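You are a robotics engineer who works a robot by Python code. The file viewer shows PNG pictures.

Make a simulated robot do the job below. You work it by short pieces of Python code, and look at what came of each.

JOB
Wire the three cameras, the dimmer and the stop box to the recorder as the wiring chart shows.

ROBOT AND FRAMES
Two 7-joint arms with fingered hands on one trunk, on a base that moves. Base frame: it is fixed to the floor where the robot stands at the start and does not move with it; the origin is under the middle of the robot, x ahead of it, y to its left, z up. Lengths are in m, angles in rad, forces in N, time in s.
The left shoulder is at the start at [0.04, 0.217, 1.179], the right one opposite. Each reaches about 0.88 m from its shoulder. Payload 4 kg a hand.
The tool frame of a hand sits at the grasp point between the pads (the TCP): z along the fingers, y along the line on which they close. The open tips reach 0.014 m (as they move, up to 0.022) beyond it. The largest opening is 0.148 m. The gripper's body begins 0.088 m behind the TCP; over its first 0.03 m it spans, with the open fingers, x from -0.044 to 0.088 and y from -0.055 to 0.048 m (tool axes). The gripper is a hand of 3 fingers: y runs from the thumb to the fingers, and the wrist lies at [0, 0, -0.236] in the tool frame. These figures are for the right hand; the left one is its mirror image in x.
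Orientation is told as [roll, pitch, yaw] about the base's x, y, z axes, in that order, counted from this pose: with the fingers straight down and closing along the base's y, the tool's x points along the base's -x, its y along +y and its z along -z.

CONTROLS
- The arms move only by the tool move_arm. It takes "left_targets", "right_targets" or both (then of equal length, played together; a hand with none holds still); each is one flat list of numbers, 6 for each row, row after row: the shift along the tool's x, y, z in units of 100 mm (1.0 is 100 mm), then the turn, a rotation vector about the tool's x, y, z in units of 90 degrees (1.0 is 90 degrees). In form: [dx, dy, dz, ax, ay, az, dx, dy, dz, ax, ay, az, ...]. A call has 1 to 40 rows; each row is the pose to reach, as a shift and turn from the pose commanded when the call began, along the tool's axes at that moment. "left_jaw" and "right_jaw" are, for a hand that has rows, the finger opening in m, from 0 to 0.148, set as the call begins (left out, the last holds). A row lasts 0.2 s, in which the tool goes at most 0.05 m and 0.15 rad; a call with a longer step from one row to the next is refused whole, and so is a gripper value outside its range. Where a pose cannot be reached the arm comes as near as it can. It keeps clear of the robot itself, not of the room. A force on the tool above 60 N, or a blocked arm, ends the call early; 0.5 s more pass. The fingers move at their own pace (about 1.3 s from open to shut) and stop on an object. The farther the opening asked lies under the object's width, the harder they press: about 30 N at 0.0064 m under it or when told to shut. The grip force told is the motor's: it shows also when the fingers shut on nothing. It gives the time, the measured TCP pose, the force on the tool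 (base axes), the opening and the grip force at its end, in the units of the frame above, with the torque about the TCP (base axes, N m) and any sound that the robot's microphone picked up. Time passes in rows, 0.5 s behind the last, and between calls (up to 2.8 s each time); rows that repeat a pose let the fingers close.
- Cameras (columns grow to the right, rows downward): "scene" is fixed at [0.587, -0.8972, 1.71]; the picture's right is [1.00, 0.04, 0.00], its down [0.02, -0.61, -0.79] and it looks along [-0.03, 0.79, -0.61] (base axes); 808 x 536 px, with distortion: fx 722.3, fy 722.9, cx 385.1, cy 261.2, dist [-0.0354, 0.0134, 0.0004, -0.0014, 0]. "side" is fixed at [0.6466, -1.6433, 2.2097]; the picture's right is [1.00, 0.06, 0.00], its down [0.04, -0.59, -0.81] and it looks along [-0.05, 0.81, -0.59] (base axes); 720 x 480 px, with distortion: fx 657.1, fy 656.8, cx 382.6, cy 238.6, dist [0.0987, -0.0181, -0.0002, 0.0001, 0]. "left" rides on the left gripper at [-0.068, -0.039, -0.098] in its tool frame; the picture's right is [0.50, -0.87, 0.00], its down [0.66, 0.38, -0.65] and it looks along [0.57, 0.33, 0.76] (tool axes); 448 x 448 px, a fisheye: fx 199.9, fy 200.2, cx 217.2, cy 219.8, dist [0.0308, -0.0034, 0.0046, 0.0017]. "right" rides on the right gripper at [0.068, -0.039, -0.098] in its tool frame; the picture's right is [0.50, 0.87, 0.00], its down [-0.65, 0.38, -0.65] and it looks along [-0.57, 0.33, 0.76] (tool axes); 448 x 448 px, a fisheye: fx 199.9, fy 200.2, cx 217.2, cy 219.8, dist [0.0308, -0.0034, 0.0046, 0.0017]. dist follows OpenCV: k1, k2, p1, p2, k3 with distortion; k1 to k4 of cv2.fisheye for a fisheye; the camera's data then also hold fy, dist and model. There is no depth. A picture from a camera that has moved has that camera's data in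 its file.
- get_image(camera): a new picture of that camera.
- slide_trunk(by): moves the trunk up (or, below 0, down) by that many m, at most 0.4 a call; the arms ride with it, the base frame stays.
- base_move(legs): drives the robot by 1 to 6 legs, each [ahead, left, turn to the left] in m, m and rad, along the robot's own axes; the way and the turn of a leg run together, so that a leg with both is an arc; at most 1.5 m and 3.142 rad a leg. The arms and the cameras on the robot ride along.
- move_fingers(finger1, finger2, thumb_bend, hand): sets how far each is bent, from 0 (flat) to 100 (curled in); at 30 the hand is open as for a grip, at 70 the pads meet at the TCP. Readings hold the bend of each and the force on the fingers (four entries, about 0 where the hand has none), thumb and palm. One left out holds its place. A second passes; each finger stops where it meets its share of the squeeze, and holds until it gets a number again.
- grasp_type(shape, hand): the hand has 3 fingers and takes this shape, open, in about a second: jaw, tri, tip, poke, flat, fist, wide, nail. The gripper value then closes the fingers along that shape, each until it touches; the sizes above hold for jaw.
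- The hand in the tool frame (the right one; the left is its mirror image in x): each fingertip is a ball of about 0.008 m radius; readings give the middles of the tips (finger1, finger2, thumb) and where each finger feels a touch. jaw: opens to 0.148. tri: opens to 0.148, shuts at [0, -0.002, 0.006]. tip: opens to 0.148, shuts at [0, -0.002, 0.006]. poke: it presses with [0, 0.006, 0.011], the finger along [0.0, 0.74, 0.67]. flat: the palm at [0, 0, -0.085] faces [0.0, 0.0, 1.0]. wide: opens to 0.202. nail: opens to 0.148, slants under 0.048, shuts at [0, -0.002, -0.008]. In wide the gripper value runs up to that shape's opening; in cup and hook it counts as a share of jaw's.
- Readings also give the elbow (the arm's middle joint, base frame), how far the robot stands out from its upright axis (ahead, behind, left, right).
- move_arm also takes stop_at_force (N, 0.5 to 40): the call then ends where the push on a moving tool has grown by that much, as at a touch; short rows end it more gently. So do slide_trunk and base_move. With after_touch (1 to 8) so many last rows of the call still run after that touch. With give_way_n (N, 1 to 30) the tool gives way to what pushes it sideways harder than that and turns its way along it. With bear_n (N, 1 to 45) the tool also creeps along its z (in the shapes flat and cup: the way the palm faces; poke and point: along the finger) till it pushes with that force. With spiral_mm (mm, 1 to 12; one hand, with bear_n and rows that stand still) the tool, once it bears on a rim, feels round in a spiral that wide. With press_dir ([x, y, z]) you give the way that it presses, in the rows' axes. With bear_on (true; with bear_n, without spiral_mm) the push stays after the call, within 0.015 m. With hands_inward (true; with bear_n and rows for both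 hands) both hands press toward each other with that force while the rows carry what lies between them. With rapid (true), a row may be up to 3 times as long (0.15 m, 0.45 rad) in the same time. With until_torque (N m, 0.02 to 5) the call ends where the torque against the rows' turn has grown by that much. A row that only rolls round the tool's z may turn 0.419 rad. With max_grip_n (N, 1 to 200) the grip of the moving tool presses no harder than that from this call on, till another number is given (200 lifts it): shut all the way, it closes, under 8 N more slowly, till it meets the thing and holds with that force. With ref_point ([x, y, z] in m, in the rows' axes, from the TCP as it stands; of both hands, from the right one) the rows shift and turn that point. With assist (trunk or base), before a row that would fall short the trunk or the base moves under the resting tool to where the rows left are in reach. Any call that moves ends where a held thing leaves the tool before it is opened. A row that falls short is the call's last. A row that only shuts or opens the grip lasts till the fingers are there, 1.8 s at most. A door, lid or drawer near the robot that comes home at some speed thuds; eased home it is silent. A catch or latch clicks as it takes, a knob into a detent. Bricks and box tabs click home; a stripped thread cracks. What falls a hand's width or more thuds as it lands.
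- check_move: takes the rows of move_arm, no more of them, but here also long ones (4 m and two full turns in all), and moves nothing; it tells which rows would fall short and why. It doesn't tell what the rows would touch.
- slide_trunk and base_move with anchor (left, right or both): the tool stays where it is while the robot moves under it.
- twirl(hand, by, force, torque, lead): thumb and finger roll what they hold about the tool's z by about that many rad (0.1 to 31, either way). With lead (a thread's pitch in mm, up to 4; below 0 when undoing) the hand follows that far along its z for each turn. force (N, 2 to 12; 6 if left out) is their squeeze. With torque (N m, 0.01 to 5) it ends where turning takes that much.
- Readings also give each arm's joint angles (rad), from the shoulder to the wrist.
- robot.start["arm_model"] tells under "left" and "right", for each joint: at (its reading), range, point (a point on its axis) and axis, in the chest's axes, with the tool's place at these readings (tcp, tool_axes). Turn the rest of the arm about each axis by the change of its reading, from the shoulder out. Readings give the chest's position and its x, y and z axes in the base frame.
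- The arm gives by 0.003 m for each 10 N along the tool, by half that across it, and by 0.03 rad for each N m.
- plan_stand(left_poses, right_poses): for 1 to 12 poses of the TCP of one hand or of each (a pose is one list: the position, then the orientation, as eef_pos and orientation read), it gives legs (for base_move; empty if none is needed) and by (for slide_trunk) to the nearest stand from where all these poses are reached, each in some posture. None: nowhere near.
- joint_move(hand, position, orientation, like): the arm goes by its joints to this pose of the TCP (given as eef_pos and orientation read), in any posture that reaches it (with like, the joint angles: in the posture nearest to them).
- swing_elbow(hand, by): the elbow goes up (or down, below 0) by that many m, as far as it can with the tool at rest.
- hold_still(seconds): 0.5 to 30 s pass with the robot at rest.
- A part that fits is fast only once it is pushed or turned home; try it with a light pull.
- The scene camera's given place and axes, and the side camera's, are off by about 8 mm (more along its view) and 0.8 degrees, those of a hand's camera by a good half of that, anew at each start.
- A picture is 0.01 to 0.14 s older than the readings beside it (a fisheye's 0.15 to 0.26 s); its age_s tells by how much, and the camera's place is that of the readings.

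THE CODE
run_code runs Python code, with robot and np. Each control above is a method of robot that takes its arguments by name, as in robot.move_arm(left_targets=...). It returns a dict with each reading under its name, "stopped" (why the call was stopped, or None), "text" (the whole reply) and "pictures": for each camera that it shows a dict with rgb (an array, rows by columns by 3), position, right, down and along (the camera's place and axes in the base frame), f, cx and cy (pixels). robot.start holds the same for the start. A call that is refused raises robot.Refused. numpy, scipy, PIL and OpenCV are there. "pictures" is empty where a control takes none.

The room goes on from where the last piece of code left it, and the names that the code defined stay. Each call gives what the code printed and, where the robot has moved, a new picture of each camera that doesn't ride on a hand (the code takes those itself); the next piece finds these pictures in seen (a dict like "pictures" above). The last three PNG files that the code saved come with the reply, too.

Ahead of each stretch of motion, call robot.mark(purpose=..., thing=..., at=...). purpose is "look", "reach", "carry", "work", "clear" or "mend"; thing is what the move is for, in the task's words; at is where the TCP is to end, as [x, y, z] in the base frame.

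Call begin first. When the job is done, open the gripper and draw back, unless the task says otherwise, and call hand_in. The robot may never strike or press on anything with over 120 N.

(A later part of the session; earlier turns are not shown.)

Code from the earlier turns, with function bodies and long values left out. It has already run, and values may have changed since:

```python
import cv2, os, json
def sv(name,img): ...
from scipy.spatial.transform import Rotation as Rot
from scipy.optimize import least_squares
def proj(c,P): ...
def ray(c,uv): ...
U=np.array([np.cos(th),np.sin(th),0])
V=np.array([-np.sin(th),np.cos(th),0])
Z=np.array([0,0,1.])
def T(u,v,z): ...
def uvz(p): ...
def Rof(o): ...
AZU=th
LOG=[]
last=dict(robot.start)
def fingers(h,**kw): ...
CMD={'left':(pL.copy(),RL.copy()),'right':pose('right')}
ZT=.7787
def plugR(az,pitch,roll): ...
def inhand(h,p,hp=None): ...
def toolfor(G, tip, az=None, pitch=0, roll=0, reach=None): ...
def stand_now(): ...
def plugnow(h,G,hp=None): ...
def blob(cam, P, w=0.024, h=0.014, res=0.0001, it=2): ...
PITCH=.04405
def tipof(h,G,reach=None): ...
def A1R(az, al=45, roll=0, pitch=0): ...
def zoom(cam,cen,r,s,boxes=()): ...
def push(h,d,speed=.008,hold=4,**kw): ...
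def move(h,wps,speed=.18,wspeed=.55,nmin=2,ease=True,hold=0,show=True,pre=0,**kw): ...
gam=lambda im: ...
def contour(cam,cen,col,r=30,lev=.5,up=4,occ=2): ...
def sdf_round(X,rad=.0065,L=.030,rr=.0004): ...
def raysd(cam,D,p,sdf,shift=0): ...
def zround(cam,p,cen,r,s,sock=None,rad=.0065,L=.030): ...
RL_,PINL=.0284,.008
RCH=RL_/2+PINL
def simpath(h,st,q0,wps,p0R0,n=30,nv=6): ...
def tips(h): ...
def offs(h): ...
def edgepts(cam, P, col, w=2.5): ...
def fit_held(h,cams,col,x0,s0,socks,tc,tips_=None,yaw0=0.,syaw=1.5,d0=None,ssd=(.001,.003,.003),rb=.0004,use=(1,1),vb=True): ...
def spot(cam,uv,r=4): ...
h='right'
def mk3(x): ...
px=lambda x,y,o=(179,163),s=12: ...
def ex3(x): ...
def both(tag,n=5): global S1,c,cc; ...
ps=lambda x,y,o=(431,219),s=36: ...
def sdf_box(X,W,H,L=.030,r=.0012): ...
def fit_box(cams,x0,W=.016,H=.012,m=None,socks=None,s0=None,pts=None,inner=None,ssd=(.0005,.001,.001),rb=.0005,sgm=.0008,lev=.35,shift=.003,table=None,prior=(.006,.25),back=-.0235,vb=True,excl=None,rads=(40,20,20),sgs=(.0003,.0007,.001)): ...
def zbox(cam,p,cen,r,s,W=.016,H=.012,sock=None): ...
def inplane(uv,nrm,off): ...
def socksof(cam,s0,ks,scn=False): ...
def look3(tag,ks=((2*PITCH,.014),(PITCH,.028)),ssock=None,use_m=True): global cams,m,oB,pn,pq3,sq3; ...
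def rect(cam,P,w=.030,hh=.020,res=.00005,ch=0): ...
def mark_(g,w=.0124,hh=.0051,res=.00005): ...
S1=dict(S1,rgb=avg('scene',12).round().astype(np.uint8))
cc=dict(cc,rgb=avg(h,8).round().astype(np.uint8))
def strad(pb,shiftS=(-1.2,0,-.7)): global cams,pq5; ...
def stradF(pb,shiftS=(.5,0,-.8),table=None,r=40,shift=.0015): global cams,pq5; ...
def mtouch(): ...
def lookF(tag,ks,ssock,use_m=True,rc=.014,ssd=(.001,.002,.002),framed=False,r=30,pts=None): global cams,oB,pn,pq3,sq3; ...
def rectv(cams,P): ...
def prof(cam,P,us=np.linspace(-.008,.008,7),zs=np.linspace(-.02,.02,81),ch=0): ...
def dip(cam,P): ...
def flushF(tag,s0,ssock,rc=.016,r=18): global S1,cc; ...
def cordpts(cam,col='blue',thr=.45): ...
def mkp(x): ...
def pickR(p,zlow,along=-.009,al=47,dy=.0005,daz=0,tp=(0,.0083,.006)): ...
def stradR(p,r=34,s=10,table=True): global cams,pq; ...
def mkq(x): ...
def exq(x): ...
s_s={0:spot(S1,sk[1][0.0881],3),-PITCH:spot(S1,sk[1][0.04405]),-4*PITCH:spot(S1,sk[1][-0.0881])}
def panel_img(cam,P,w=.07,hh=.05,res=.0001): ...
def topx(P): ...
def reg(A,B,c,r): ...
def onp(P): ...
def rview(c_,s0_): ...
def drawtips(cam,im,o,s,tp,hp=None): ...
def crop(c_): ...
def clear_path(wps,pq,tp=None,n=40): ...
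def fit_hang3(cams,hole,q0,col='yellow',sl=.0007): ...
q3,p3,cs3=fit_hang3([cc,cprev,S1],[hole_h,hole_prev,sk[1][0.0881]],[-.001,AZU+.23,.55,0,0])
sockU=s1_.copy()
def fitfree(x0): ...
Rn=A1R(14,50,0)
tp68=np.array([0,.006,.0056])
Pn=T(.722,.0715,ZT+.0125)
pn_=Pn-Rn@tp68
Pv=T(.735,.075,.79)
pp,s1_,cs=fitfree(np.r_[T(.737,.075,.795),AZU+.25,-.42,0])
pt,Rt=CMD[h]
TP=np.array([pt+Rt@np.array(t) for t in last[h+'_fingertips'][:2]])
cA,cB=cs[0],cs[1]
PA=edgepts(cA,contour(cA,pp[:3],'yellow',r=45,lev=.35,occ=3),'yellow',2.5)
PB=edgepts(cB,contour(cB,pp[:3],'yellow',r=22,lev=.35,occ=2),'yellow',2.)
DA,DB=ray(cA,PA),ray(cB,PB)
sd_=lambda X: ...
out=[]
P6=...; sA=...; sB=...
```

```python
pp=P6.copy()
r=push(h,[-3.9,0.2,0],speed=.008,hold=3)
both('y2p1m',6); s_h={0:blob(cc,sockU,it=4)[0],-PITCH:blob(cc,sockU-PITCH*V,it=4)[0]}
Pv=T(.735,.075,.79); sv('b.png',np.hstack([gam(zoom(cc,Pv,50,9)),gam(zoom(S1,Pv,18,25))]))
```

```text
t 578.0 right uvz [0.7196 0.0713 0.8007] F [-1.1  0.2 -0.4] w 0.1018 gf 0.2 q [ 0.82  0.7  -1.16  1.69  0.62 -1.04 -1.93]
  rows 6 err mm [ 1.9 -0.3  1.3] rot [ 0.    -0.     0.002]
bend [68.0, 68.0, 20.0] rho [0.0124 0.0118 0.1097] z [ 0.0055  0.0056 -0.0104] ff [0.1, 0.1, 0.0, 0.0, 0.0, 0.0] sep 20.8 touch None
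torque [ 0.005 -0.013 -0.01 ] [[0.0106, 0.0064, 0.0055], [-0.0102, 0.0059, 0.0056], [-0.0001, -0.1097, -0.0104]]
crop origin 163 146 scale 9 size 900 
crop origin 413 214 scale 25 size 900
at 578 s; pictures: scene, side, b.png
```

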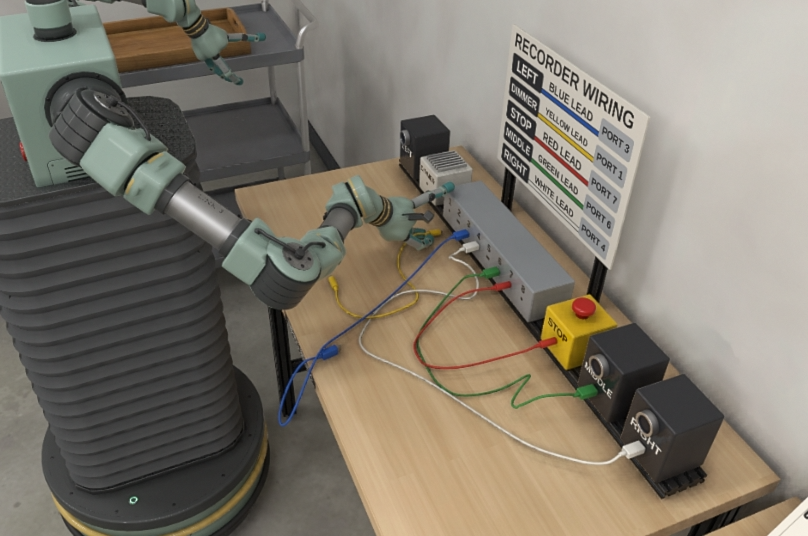

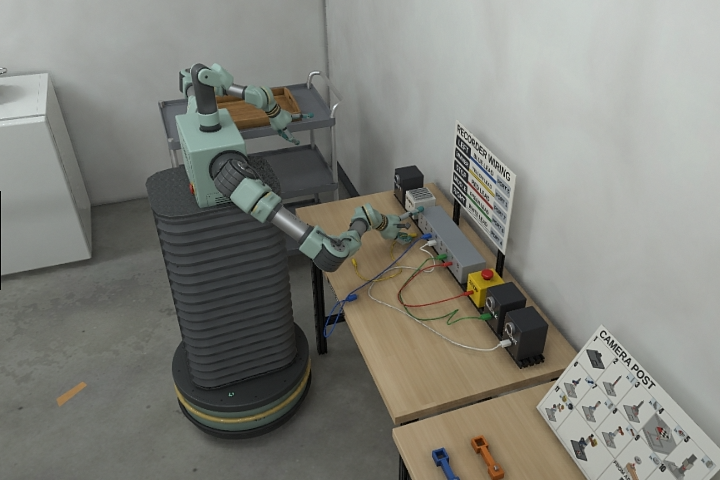

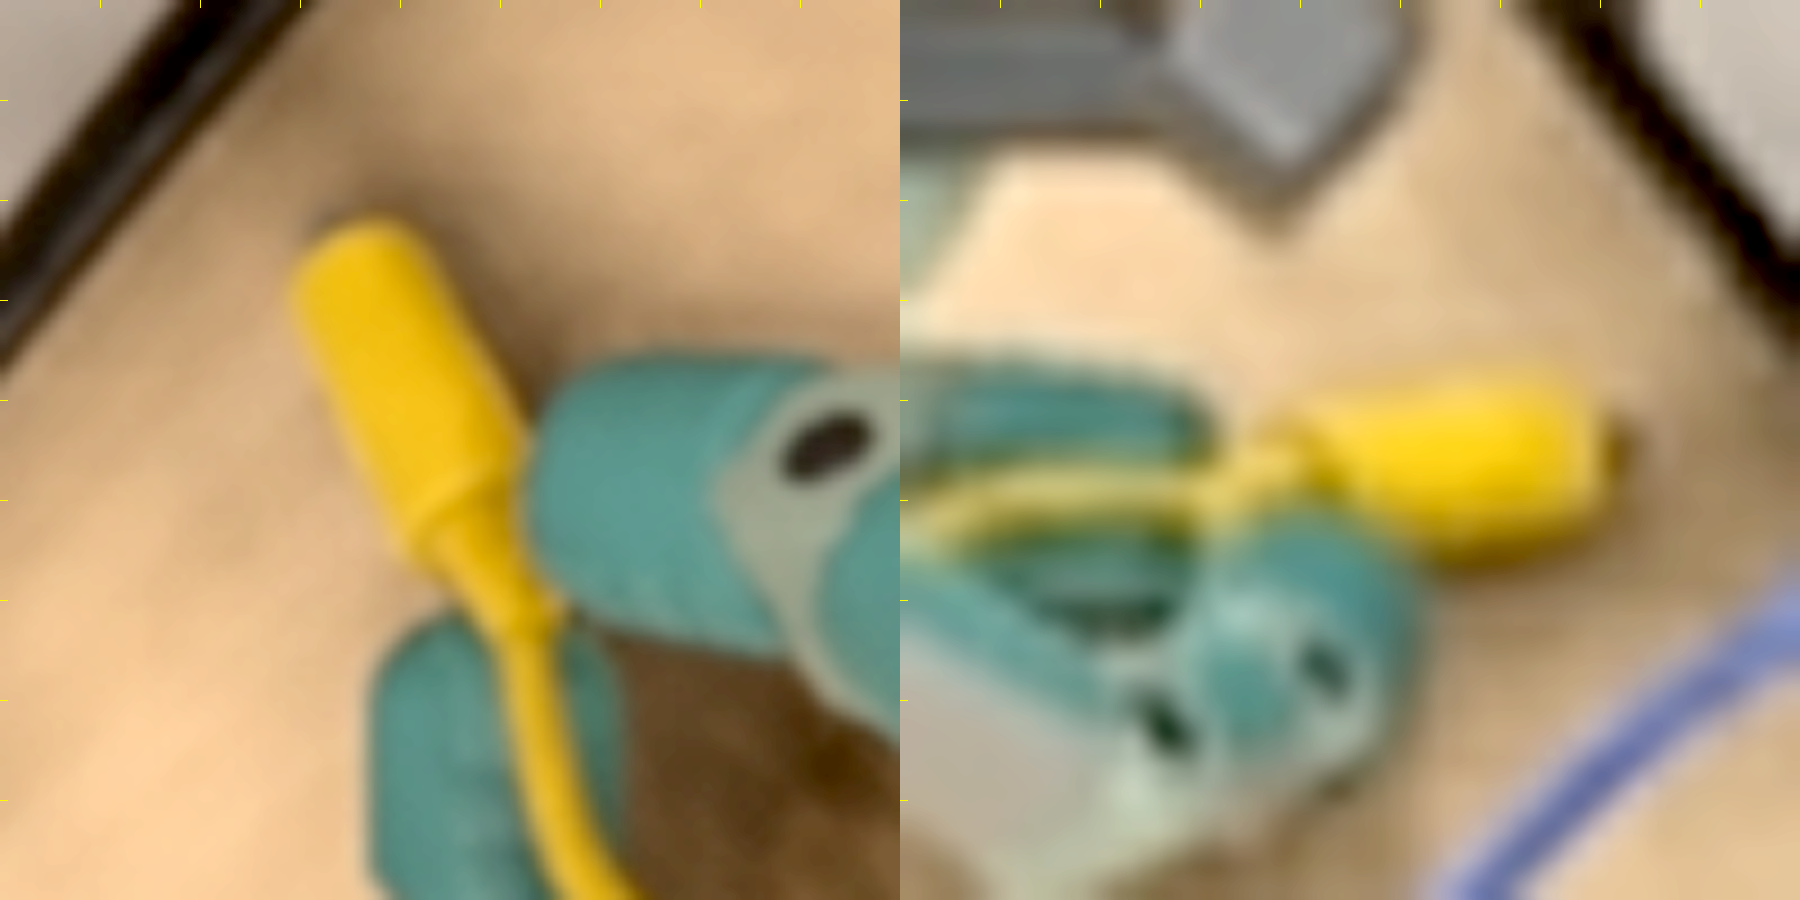

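```python
def fit_cradle(q,contact=True,floor=None,show=True):
    pt,Rt=CMD[h]; TP=np.array([pt+Rt@np.array(t) for t in last[h+'_fingertips'][:2]])
    cA=cc; cB=dict(S1,position=cs[1]['position'])
    PA=edgepts(cA,contour(cA,q[:3],'yellow',r=45,lev=.35,occ=3),'yellow',2.5); PB=edgepts(cB,contour(cB,q[:3],'yellow',r=22,lev=.35,occ=2),'yellow',2.)
    DA,DB=ray(cA,PA),ray(cB,PB); sd_=lambda X:sdf_round(X,.0063,RL_); q=np.array(q[:5])
    for g in (.004,.002,.0012):
        P6=np.r_[q,0]; dA,xA=raysd(cA,DA,P6,sd_,0); dB,xB=raysd(cB,DB,P6,sd_,0); sA=(np.abs(dA)<g)&(xA>-.021); sB=(np.abs(dB)<1.4*g)&(xB>-.011)
        def f(q):
            P6=np.r_[q,0]; R=plugR(q[3],q[4],0); r=[raysd(cA,DA[sA],P6,sd_,0)[0]/.0012]
            if sB.any(): r.append(raysd(cB,DB[sB],P6,sd_,0)[0]/.004)
            if contact: r.append((sd_((TP-q[:3])@R)-.0078)/.0008)
            if floor: r.append([(q[2]-abs(R[2,0])*RL_/2-.0063*R[2,2]-floor)/.0007])
            return np.concatenate(r)
        so=least_squares(f,q,x_scale=[.001]*3+[.05]*2,loss='soft_l1'); q=so.x
    P6=np.r_[q,0]; R=plugR(q[3],q[4],0); print(uvz(q[:3]),np.degrees(q[3:]-[AZU,0]).round(1),'rms %.2f'%np.sqrt(np.mean(so.fun**2)),'tips',((TP-q[:3])@R*1e3).round(1).tolist(),'low pt %.4f'%(q[2]-abs(R[2,0])*RL_/2-.0063*R[2,2]))
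    if show: sv('a.png',np.hstack([zround(dict(cA,pts=PA[sA]),P6,q[:3]-.01*U,50,9,rad=.0063,L=RL_),zround(dict(cB,pts=PB[sB]),P6,q[:3]-.01*U,18,25,rad=.0063,L=RL_)]))
    return P6
q_=np.r_[T(.7395,.077,.789),AZU+.2,-.2]
fit_cradle(q_,False,None); fit_cradle(q_,True,None); pp=fit_cradle(q_,False,.7803)
```

```text
[0.7419 0.0775 0.7884] [ 12.4 -13.8] rms 0.10 tips [[-24.4, -11.2, -3.4], [-24.7, 9.6, -3.1]] low pt 0.7789
crop origin 164 151 scale 9 size 900 
crop origin 411 215 scale 25 size 900 
[0.7416 0.0771 0.7889] [ 12.8 -13.9] rms 0.13 tips [[-24.0, -10.7, -3.9], [-24.1, 10.1, -3.6]] low pt 0.7794
crop origin 165 152 scale 9 size 900 
crop origin 411 215 scale 25 size 900 
[0.7412 0.0766 0.7896] [ 12.8 -14.1] rms 0.12 tips [[-23.4, -10.2, -4.4], [-23.4, 10.6, -4.1]] low pt 0.7800
crop origin 165 152 scale 9 size 900 
crop origin 411 215 scale 25 size 900
at 578 s; pictures: a.png
```

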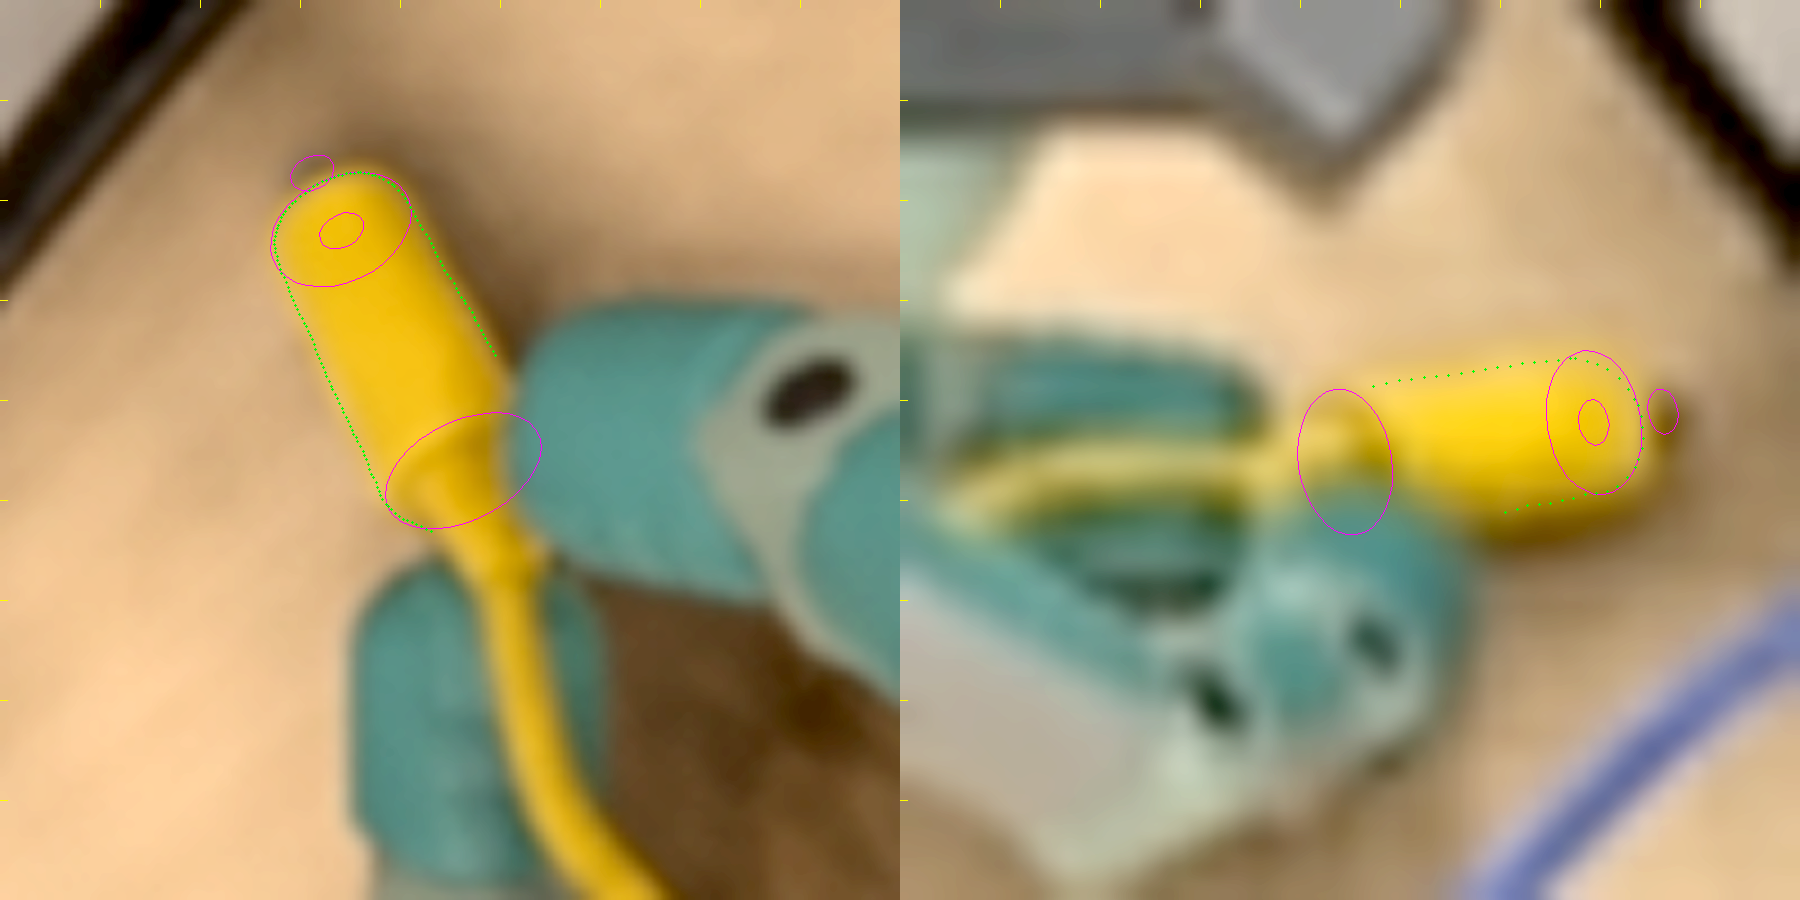

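```python
r=fingers(h,finger1=67)
both('y2p1n',6); print(last[h+'_fingertips'])
fit_cradle(pp,False,None,False); pp=fit_cradle(pp,False,.7795)
```

```text
bend [67.0, 68.0, 20.0] rho [0.0124 0.0118 0.1097] z [ 0.0058  0.0056 -0.0104] ff [0.0, 0.1, 0.1, 0.0, 0.0, 0.0] sep 20.6 touch None
[[0.0104, 0.0068, 0.0058], [-0.0102, 0.0059, 0.0056], [-0.0001, -0.1097, -0.0104]]
[0.742  0.0769 0.788 ] [12.2 -9.7] rms 0.10 tips [[-24.5, -10.4, -1.7], [-24.9, 10.2, -0.9]] low pt 0.7794
[0.7419 0.0768 0.7881] [12.2 -9.7] rms 0.10 tips [[-24.4, -10.3, -1.8], [-24.8, 10.3, -1.0]] low pt 0.7795
crop origin 165 151 scale 9 size 900 
crop origin 411 216 scale 25 size 900
at 579 s; pictures: scene, side, a.png
```

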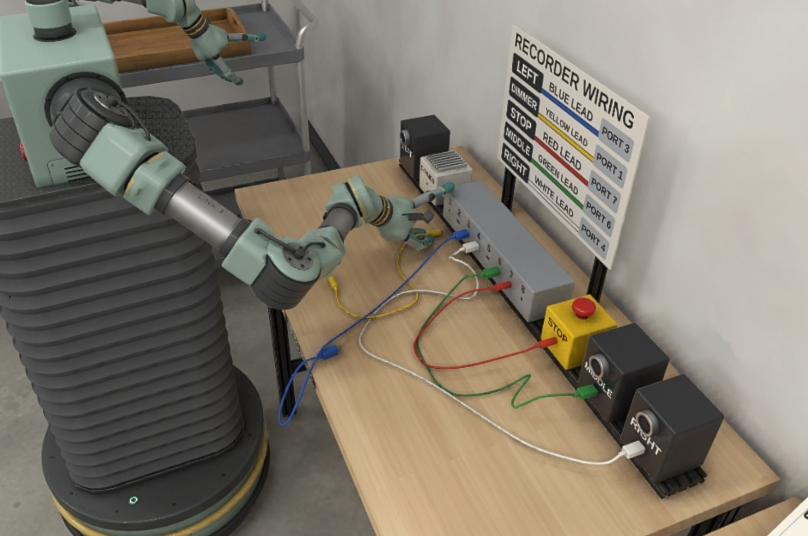

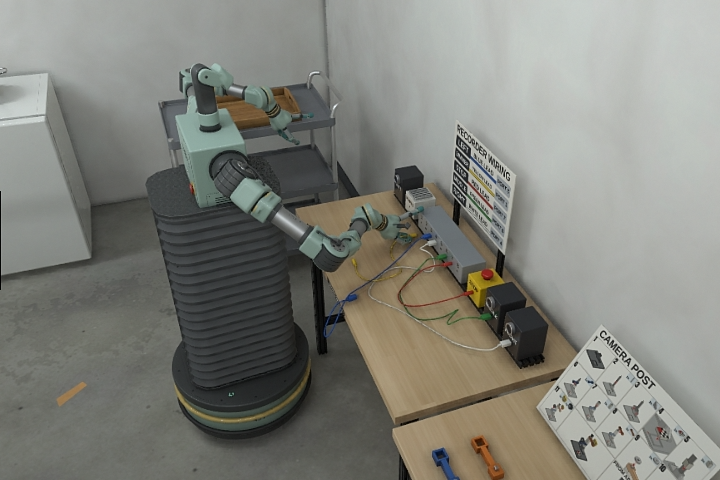

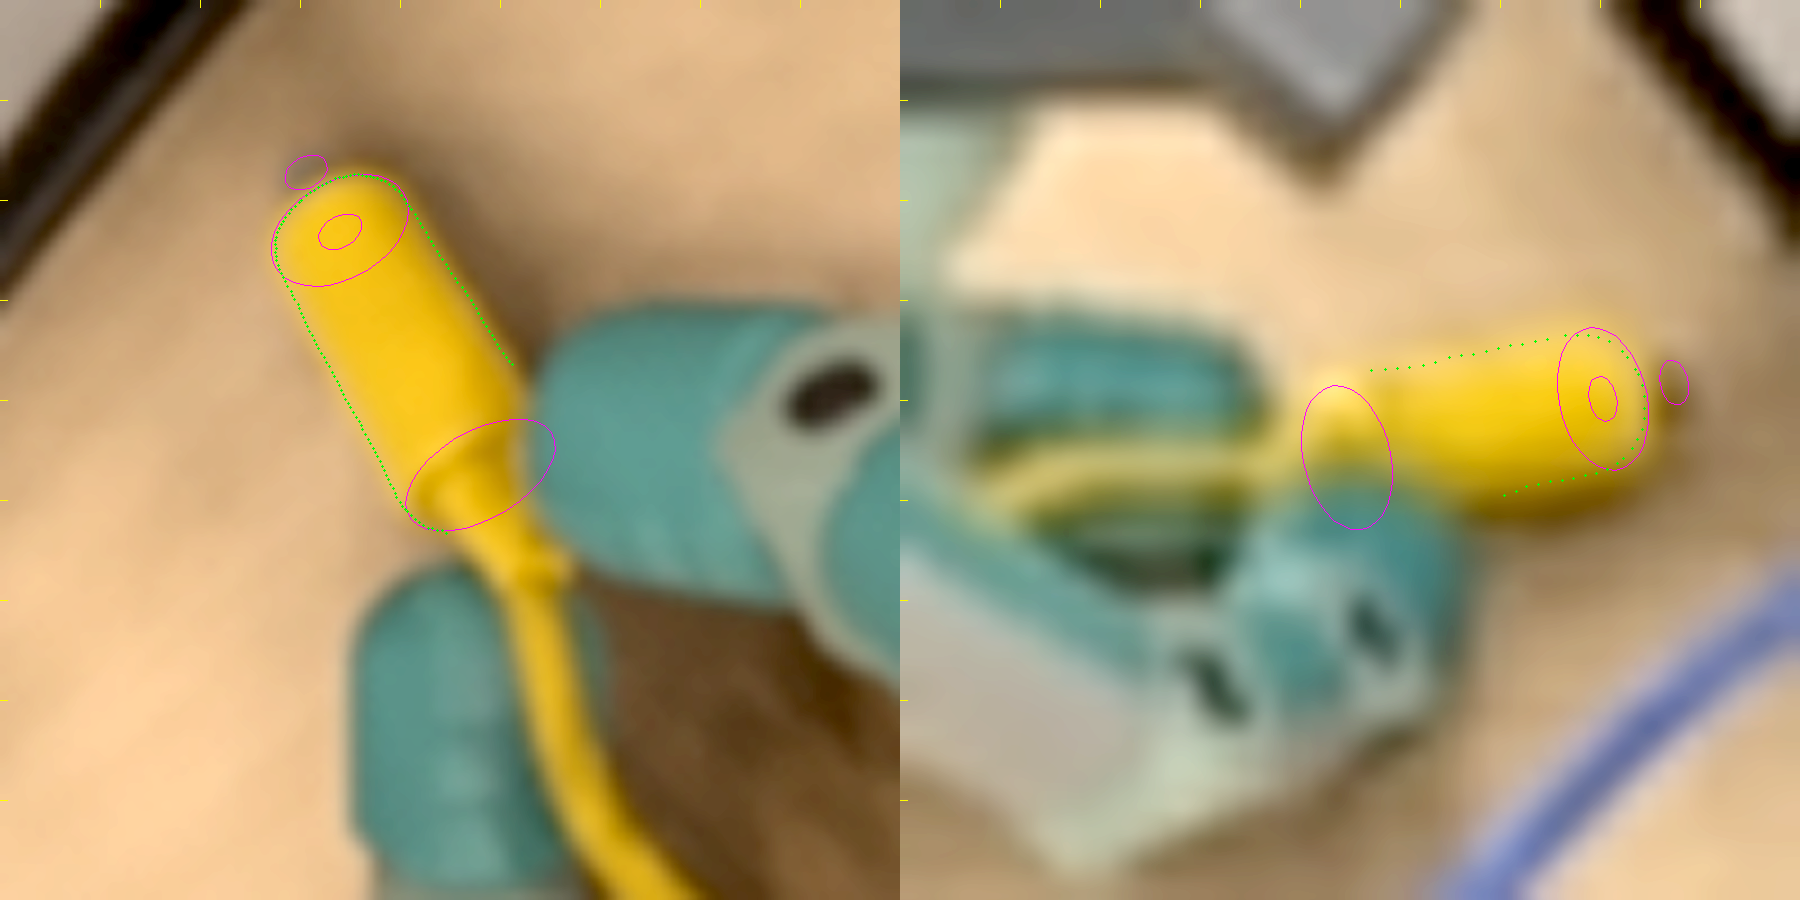

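```python
def zrel(cam,p,r=30,s=15):
    R=plugR(*p[3:6]); cen=p[:3]-R[:,0]*.02; im=gam(zoom(cam,cen,r,s)).copy(); uv=proj(cam,cen)[0]; o=np.array([int(round(uv[0]))-r,int(round(uv[1]))-r]); g=lambda q:((q-o+.5)*s).astype(np.int32)
    for x,rad,col in ((0,.0063,(255,0,255)),(.010,.0028,(255,0,0)),(.012,.0028,(0,0,255))):
        ring=[p[:3]-R[:,0]*(RL_/2+x)+rad*(np.cos(a)*R[:,1]+np.sin(a)*R[:,2]) for a in np.linspace(0,6.283,24)]; cv2.polylines(im,[g(proj(cam,ring))],True,col,1)
    return im
sv('a.png',np.hstack([zrel(cs3[0],p3),zrel(cc,pp)]))
```

```text
crop origin 191 184 scale 15 size 900 
crop origin 192 180 scale 15 size 900
at 579 s; pictures: a.png
```

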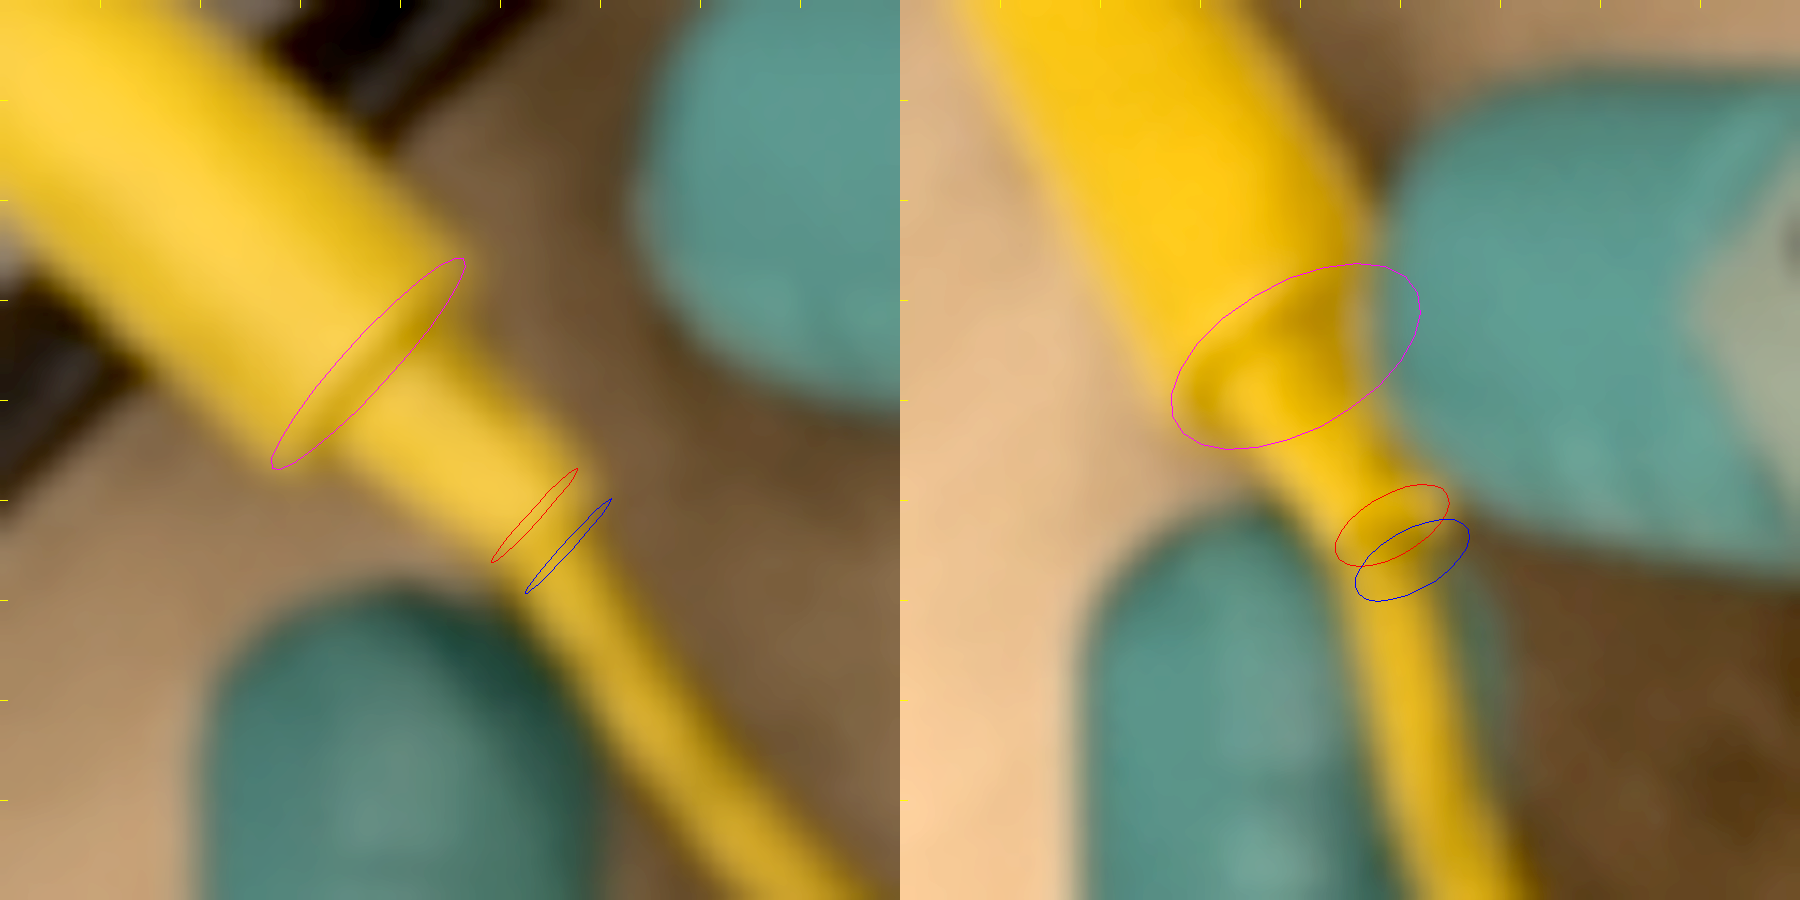

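```python
r=fingers(h,finger1=71,finger2=71); offs(h)
both('y2p1o',6); print(last[h+'_fingertips'])
pp=fit_cradle(pp,False,None)
```

```text
bend [68.0, 70.0, 20.0] rho [0.0098 0.0084 0.1097] z [ 0.008   0.0054 -0.0104] ff [5.7, 4.3, 0.0, 0.0, 0.0, 0.0] sep 16.6 touch [[0.0048, 0.0021, 0.0061], [-0.002, 0.0024, 0.0068], None]
tips [[8.8, 4.2, 8.0], [-7.6, 3.5, 5.4]] touch-centre [ 0.8 -1.6 -0.3] below axis -1.3 F [-0.3 -0.3  0.1]
[[0.0088, 0.0042, 0.008], [-0.0076, 0.0035, 0.0054], [-0.0001, -0.1097, -0.0104]]
[0.7438 0.08   0.7882] [ 16.8 -10.5] rms 0.08 tips [[-24.5, -9.5, -1.7], [-25.7, 7.0, 0.4]] low pt 0.7794
crop origin 161 151 scale 9 size 900 
crop origin 411 215 scale 25 size 900
at 580 s; pictures: scene, side, a.png
```

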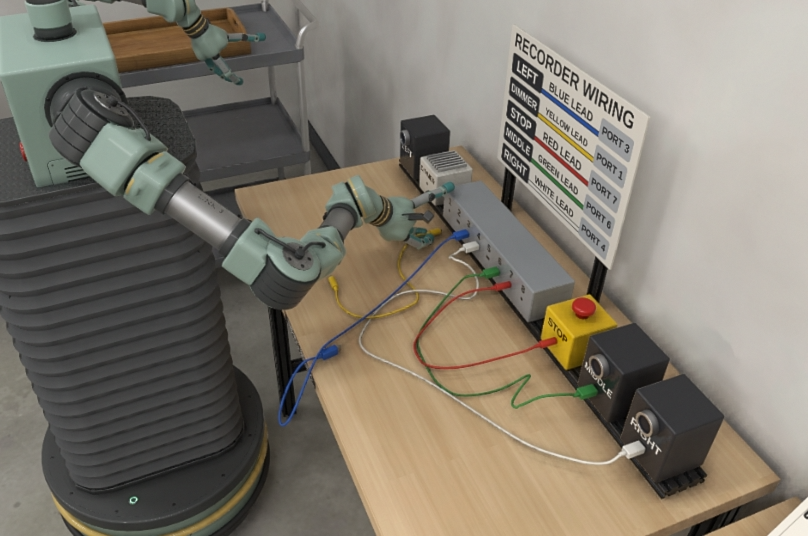

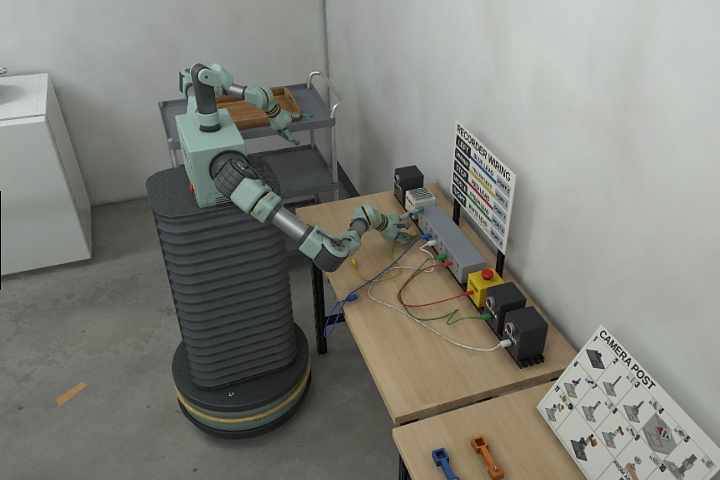

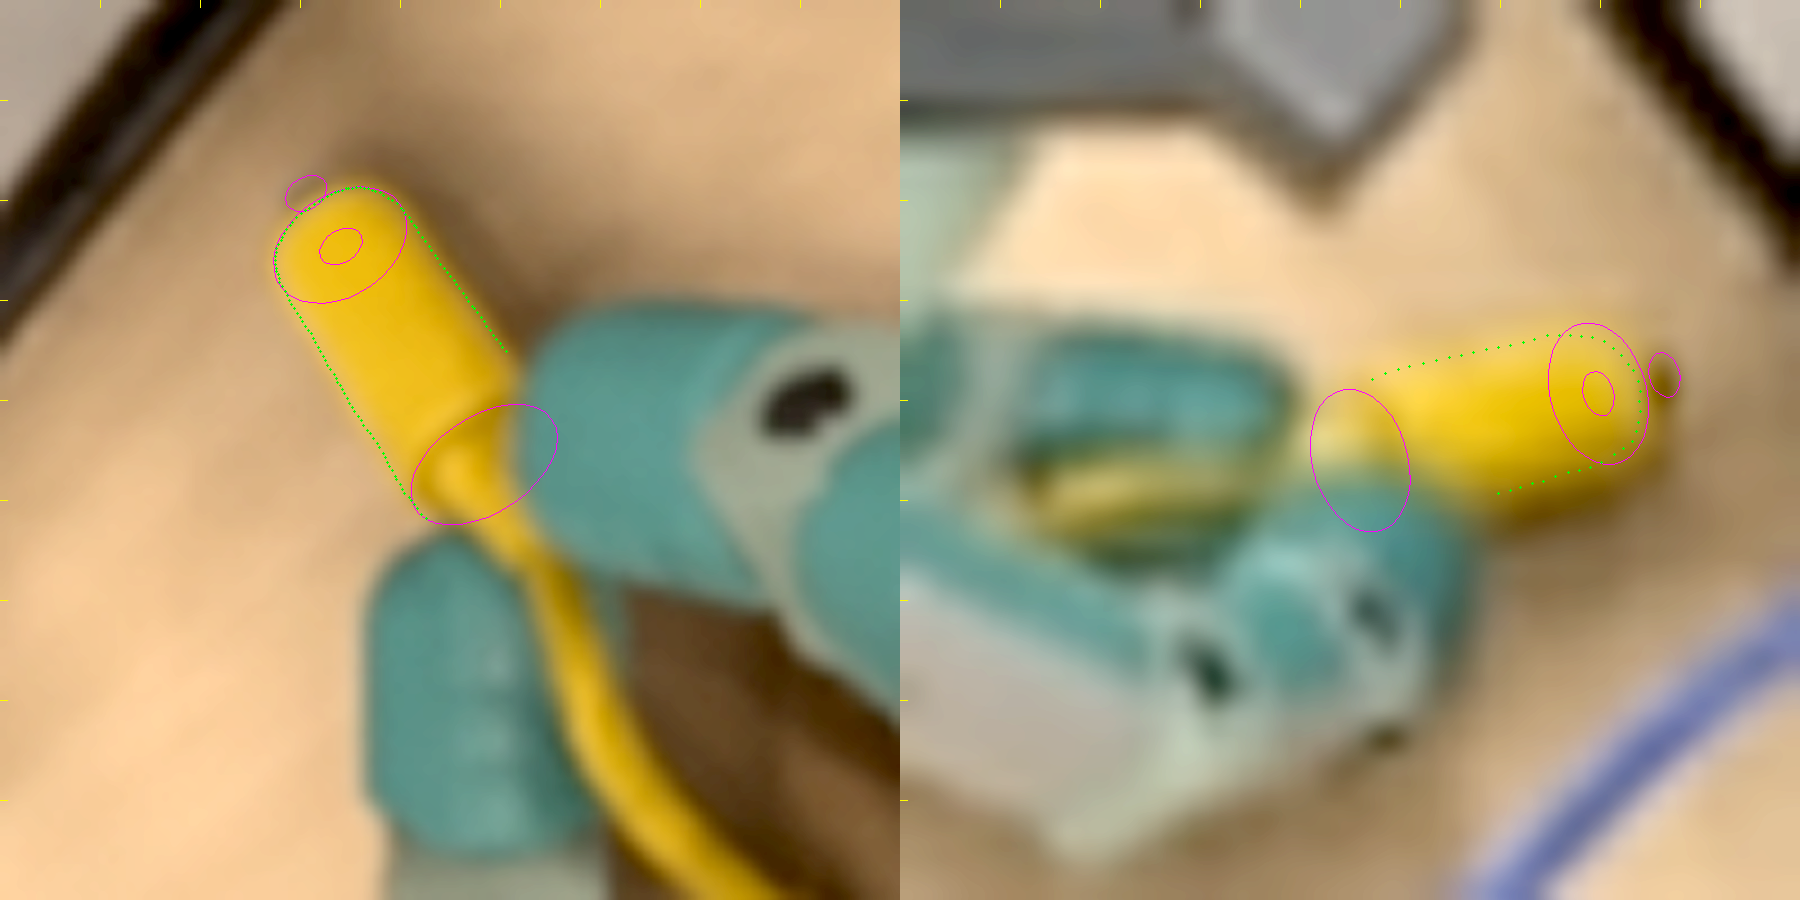

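```python
G=inhand(h,pp); sock=T(.7799,.0835,.8327)
print('tip now',uvz(tipof(h,G,RCH)))
pE,RE=toolfor(G,sock-.011*U+.001*Z,roll=np.radians(-22),pitch=np.radians(1),reach=RCH)
pM,RM=toolfor(G,T(.763,.085,.806),az=AZU+np.radians(10),roll=np.radians(-6),pitch=np.radians(-7),reach=RCH)
print(uvz(CMD[h][0]),uvz(pM),uvz(pE)); simpath(h,stand_now(),last[h+'_joint angles'],[(pM,RM),(pE,RE)],CMD[h])
robot.mark(purpose='carry',thing='yellow plug to port 1',at=[float(a) for a in pE])
r=move(h,[(pM,RM),(pE,RE)],speed=.04,wspeed=.3,hold=2); tips(h); offs(h)
both('y2p1p',8)
s_h={k:blob(cc,sock+k*V,it=4)[0] for k in (0,-PITCH,-4*PITCH)}; print(s_h)
pn=plugnow(h,G)
pp,s1_,cs=fit_held(h,[cc,S1],'yellow',pn,sock,[s_h,s_s],last['right_touch'][:2],syaw=8,d0=-.0007)
sv('a.png',np.hstack([zround(cs[0],pp,pp[:3],45,10,s1_,rad=.0063,L=RL_),zround(cs[1],pp,pp[:3]+.005*U,18,25,s1_,rad=.0063,L=RL_)]))
```

```text
tip now [0.7647 0.0863 0.7841]
[0.7177 0.0716 0.7994] [0.7137 0.0764 0.8182] [0.7176 0.0853 0.8386]
  end [ 0.75  0.47 -1.15  1.73  0.27 -1.69 -1.65] sign [-1 -1 -1 -1 -1 -1] step 0.02 min|q6| [1.05 1.05 1.04 1.05 1.05 1.04] margin [0.73 0.68 0.73 0.73 0.73 0.73] err 0.0000 T 0.9
t 582.3 right uvz [0.7175 0.0849 0.8395] F [-0.3  0.1 -1. ] w 0.1019 gf 5.6 q [ 0.74  0.47 -1.14  1.73  0.26 -1.7  -1.64]
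  rows 11 err mm [-0.1 -0.4  0.9] rot [ 0.    -0.002 -0.002]
bend [68.0, 69.0, 20.0] rho [0.0098 0.008  0.1097] z [ 0.0067  0.0063 -0.0104] ff [6.0, 4.8, 0.0, 0.0, 0.1, 0.0] sep 15.3 touch [[0.0038, 0.0027, 0.0059], [-0.002, 0.0025, 0.0067], None]
tips [[8.6, 4.8, 6.7], [-6.7, 4.3, 6.3]] touch-centre [-0.  -2.  -0.2] below axis -1.5 F [-0.3  0.1 -1. ]
{0: array([189.3965, 165.4129]), -0.04405: array([227.5003, 129.1109]), -0.1762: array([331.7282,  45.0366])}
centre [0.7465 0.0833 0.8321] az 2.4 pitch -5.8 edge bias [0.04 0.31] pts [125, 57] rms 0.23 shift [-0.4 -0.8 -1.7] last res [-0.3  0.2 -0.9]
tip-sock [-11.9   0.   -3.3] sd [0.8 0.5 1.1] sock [0.7805 0.0843 0.8331]
crop origin 162 145 scale 10 size 900 
crop origin 419 195 scale 25 size 900
at 582 s; pictures: scene, side, a.png
```

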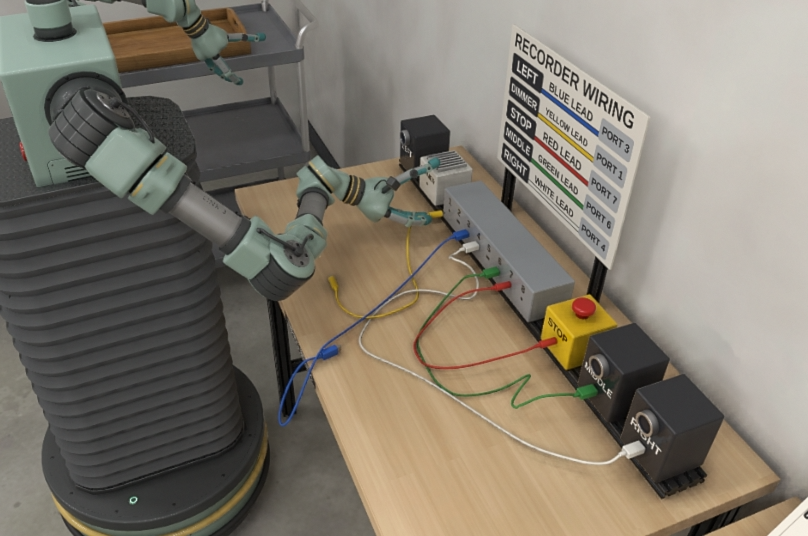

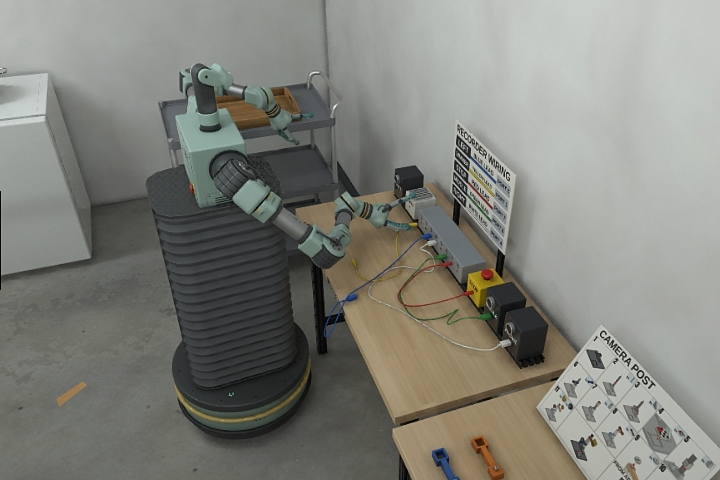

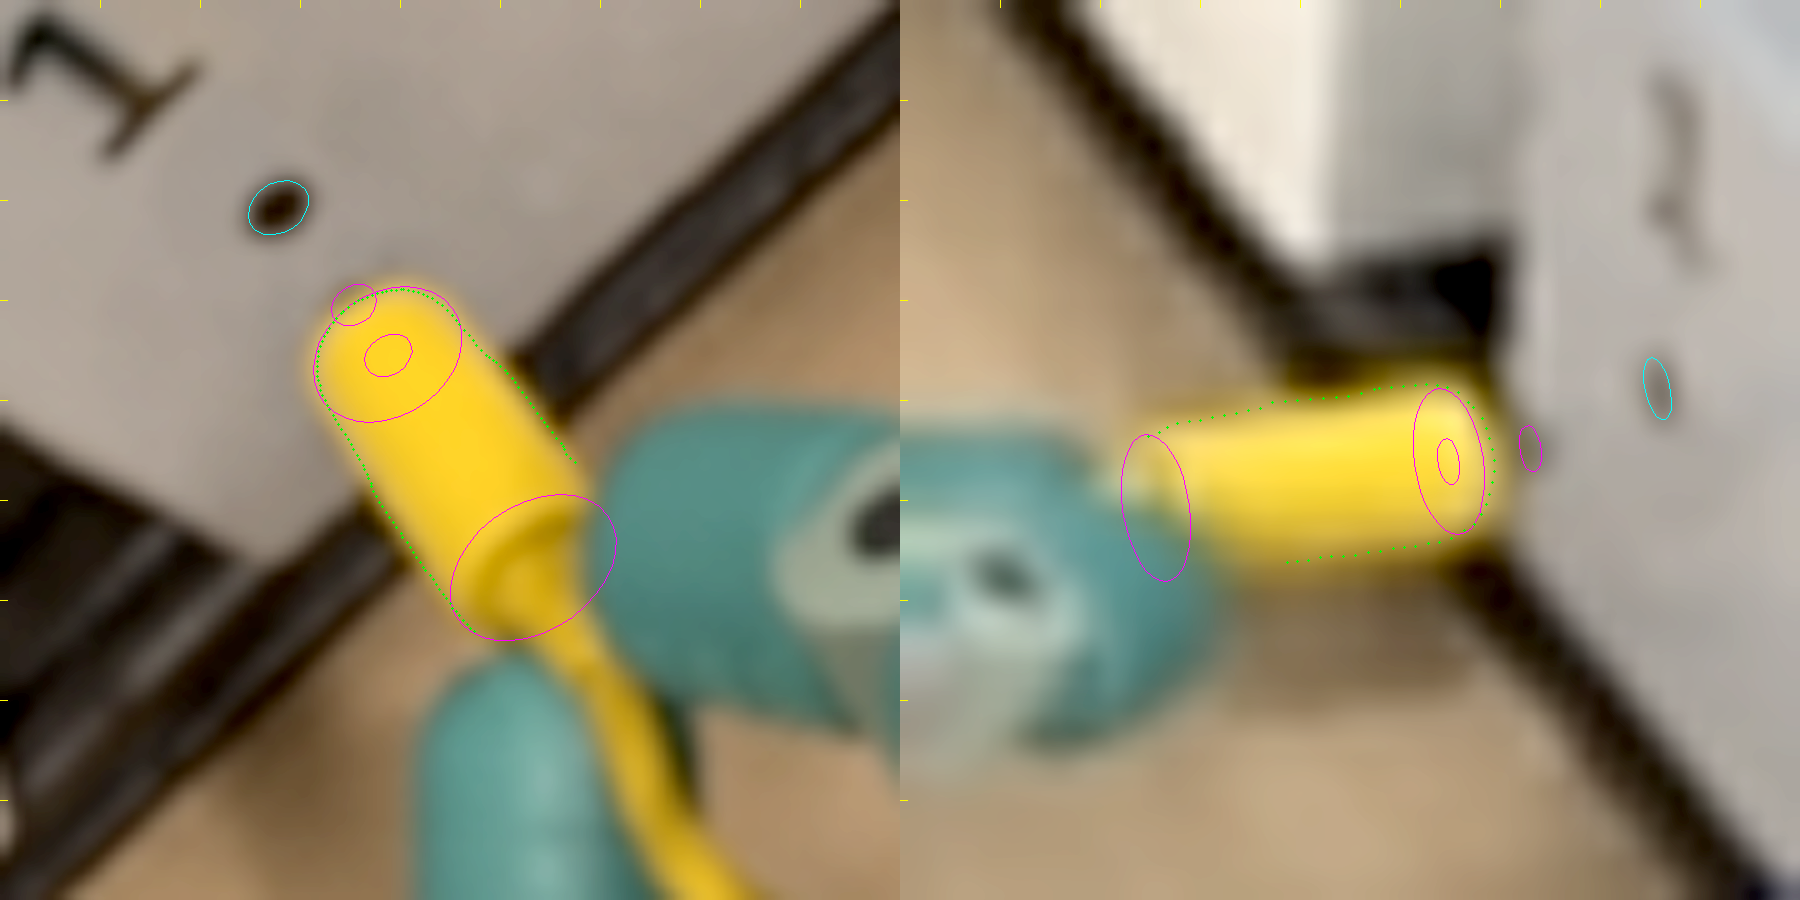

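```python
G=inhand(h,pp); sock=s1_.copy()
pN,RN=toolfor(G,sock-.0045*U+.0006*Z,az=AZU+np.radians(.5),pitch=np.radians(-1.5),roll=0,reach=RCH)
print(uvz(pN-CMD[h][0])*1e3,np.degrees(Rot.from_matrix(RN@CMD[h][1].T).as_rotvec()),'knuckle',[(pN+RN@np.array([s_*.045,.027,-.04]))[2]-.012-ZT for s_ in(1,-1)])
r=move(h,[(pN,RN)],speed=.015,wspeed=.15,hold=2); tips(h); offs(h)
both('y2p1q',8)
s_h={k:blob(cc,sock+k*V,it=4)[0] for k in (-PITCH,-4*PITCH)}; s_h[0]=proj(cc,blob(cc,sock-PITCH*V,it=4)[1]+PITCH*V)[0]; print(s_h,spot(cc,s_h[0],3))
pn=plugnow(h,G)
pp,s1_,cs=fit_held(h,[cc,S1],'yellow',pn,sock,[s_h,s_s],last['right_touch'][:2],syaw=8,d0=-.0007)
sv('a.png',np.hstack([zround(cs[0],pp,pp[:3]+.005*U,30,15,s1_,rad=.0063,L=RL_),zround(cs[1],pp,pp[:3]+.008*U,14,32,s1_,rad=.0063,L=RL_)[:900,:900] if False else cv2.resize(zround(cs[1],pp,pp[:3]+.008*U,15,30,s1_,rad=.0063,L=RL_),(900,900))]))
```

```text
[6.933  1.7129 0.0747] [ 1.8216 -3.9008 -1.9435] knuckle [np.float64(0.0551627358171608), np.float64(0.023047019343504838)]
t 583.4 right uvz [0.7258 0.087  0.8402] F [ 0.5  0.7 -0.6] w 0.1019 gf 5.3 q [ 0.74  0.44 -1.15  1.68  0.16 -1.68 -1.58]
  rows 5 err mm [ 1.2 -0.   1.6] rot [-0.004  0.004  0.003]
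bend [68.0, 69.0, 20.0] rho [0.0098 0.008  0.1097] z [ 0.0067  0.0063 -0.0104] ff [5.8, 4.7, 0.0, 0.0, 0.1, 0.0] sep 15.3 touch [[0.0046, 0.0033, 0.0061], [-0.0025, 0.0029, 0.0065], None]
tips [[8.6, 4.8, 6.7], [-6.7, 4.3, 6.3]] touch-centre [ 0.1 -1.5 -0.2] below axis -1.2 F [ 0.5  0.7 -0.6]
{-0.04405: array([233.7746, 135.0395]), -0.1762: array([334.1079,  49.2407]), 0: array([195.9468, 172.2396])} [195.9722 171.7296]
centre [0.7546 0.0843 0.8339] az 0.8 pitch -1.8 edge bias [-0.07  0.15] pts [119, 56] rms 0.15 shift [-0.7 -0.6 -1.8] last res [ 0.1  0.  -1. ]
tip-sock [-3.6  0.8  0. ] sd [0.9 0.5 1. ] sock [0.7804 0.0838 0.8331]
crop origin 174 156 scale 15 size 900 
crop origin 426 196 scale 30 size 900
at 583 s; pictures: scene, side, a.png
```

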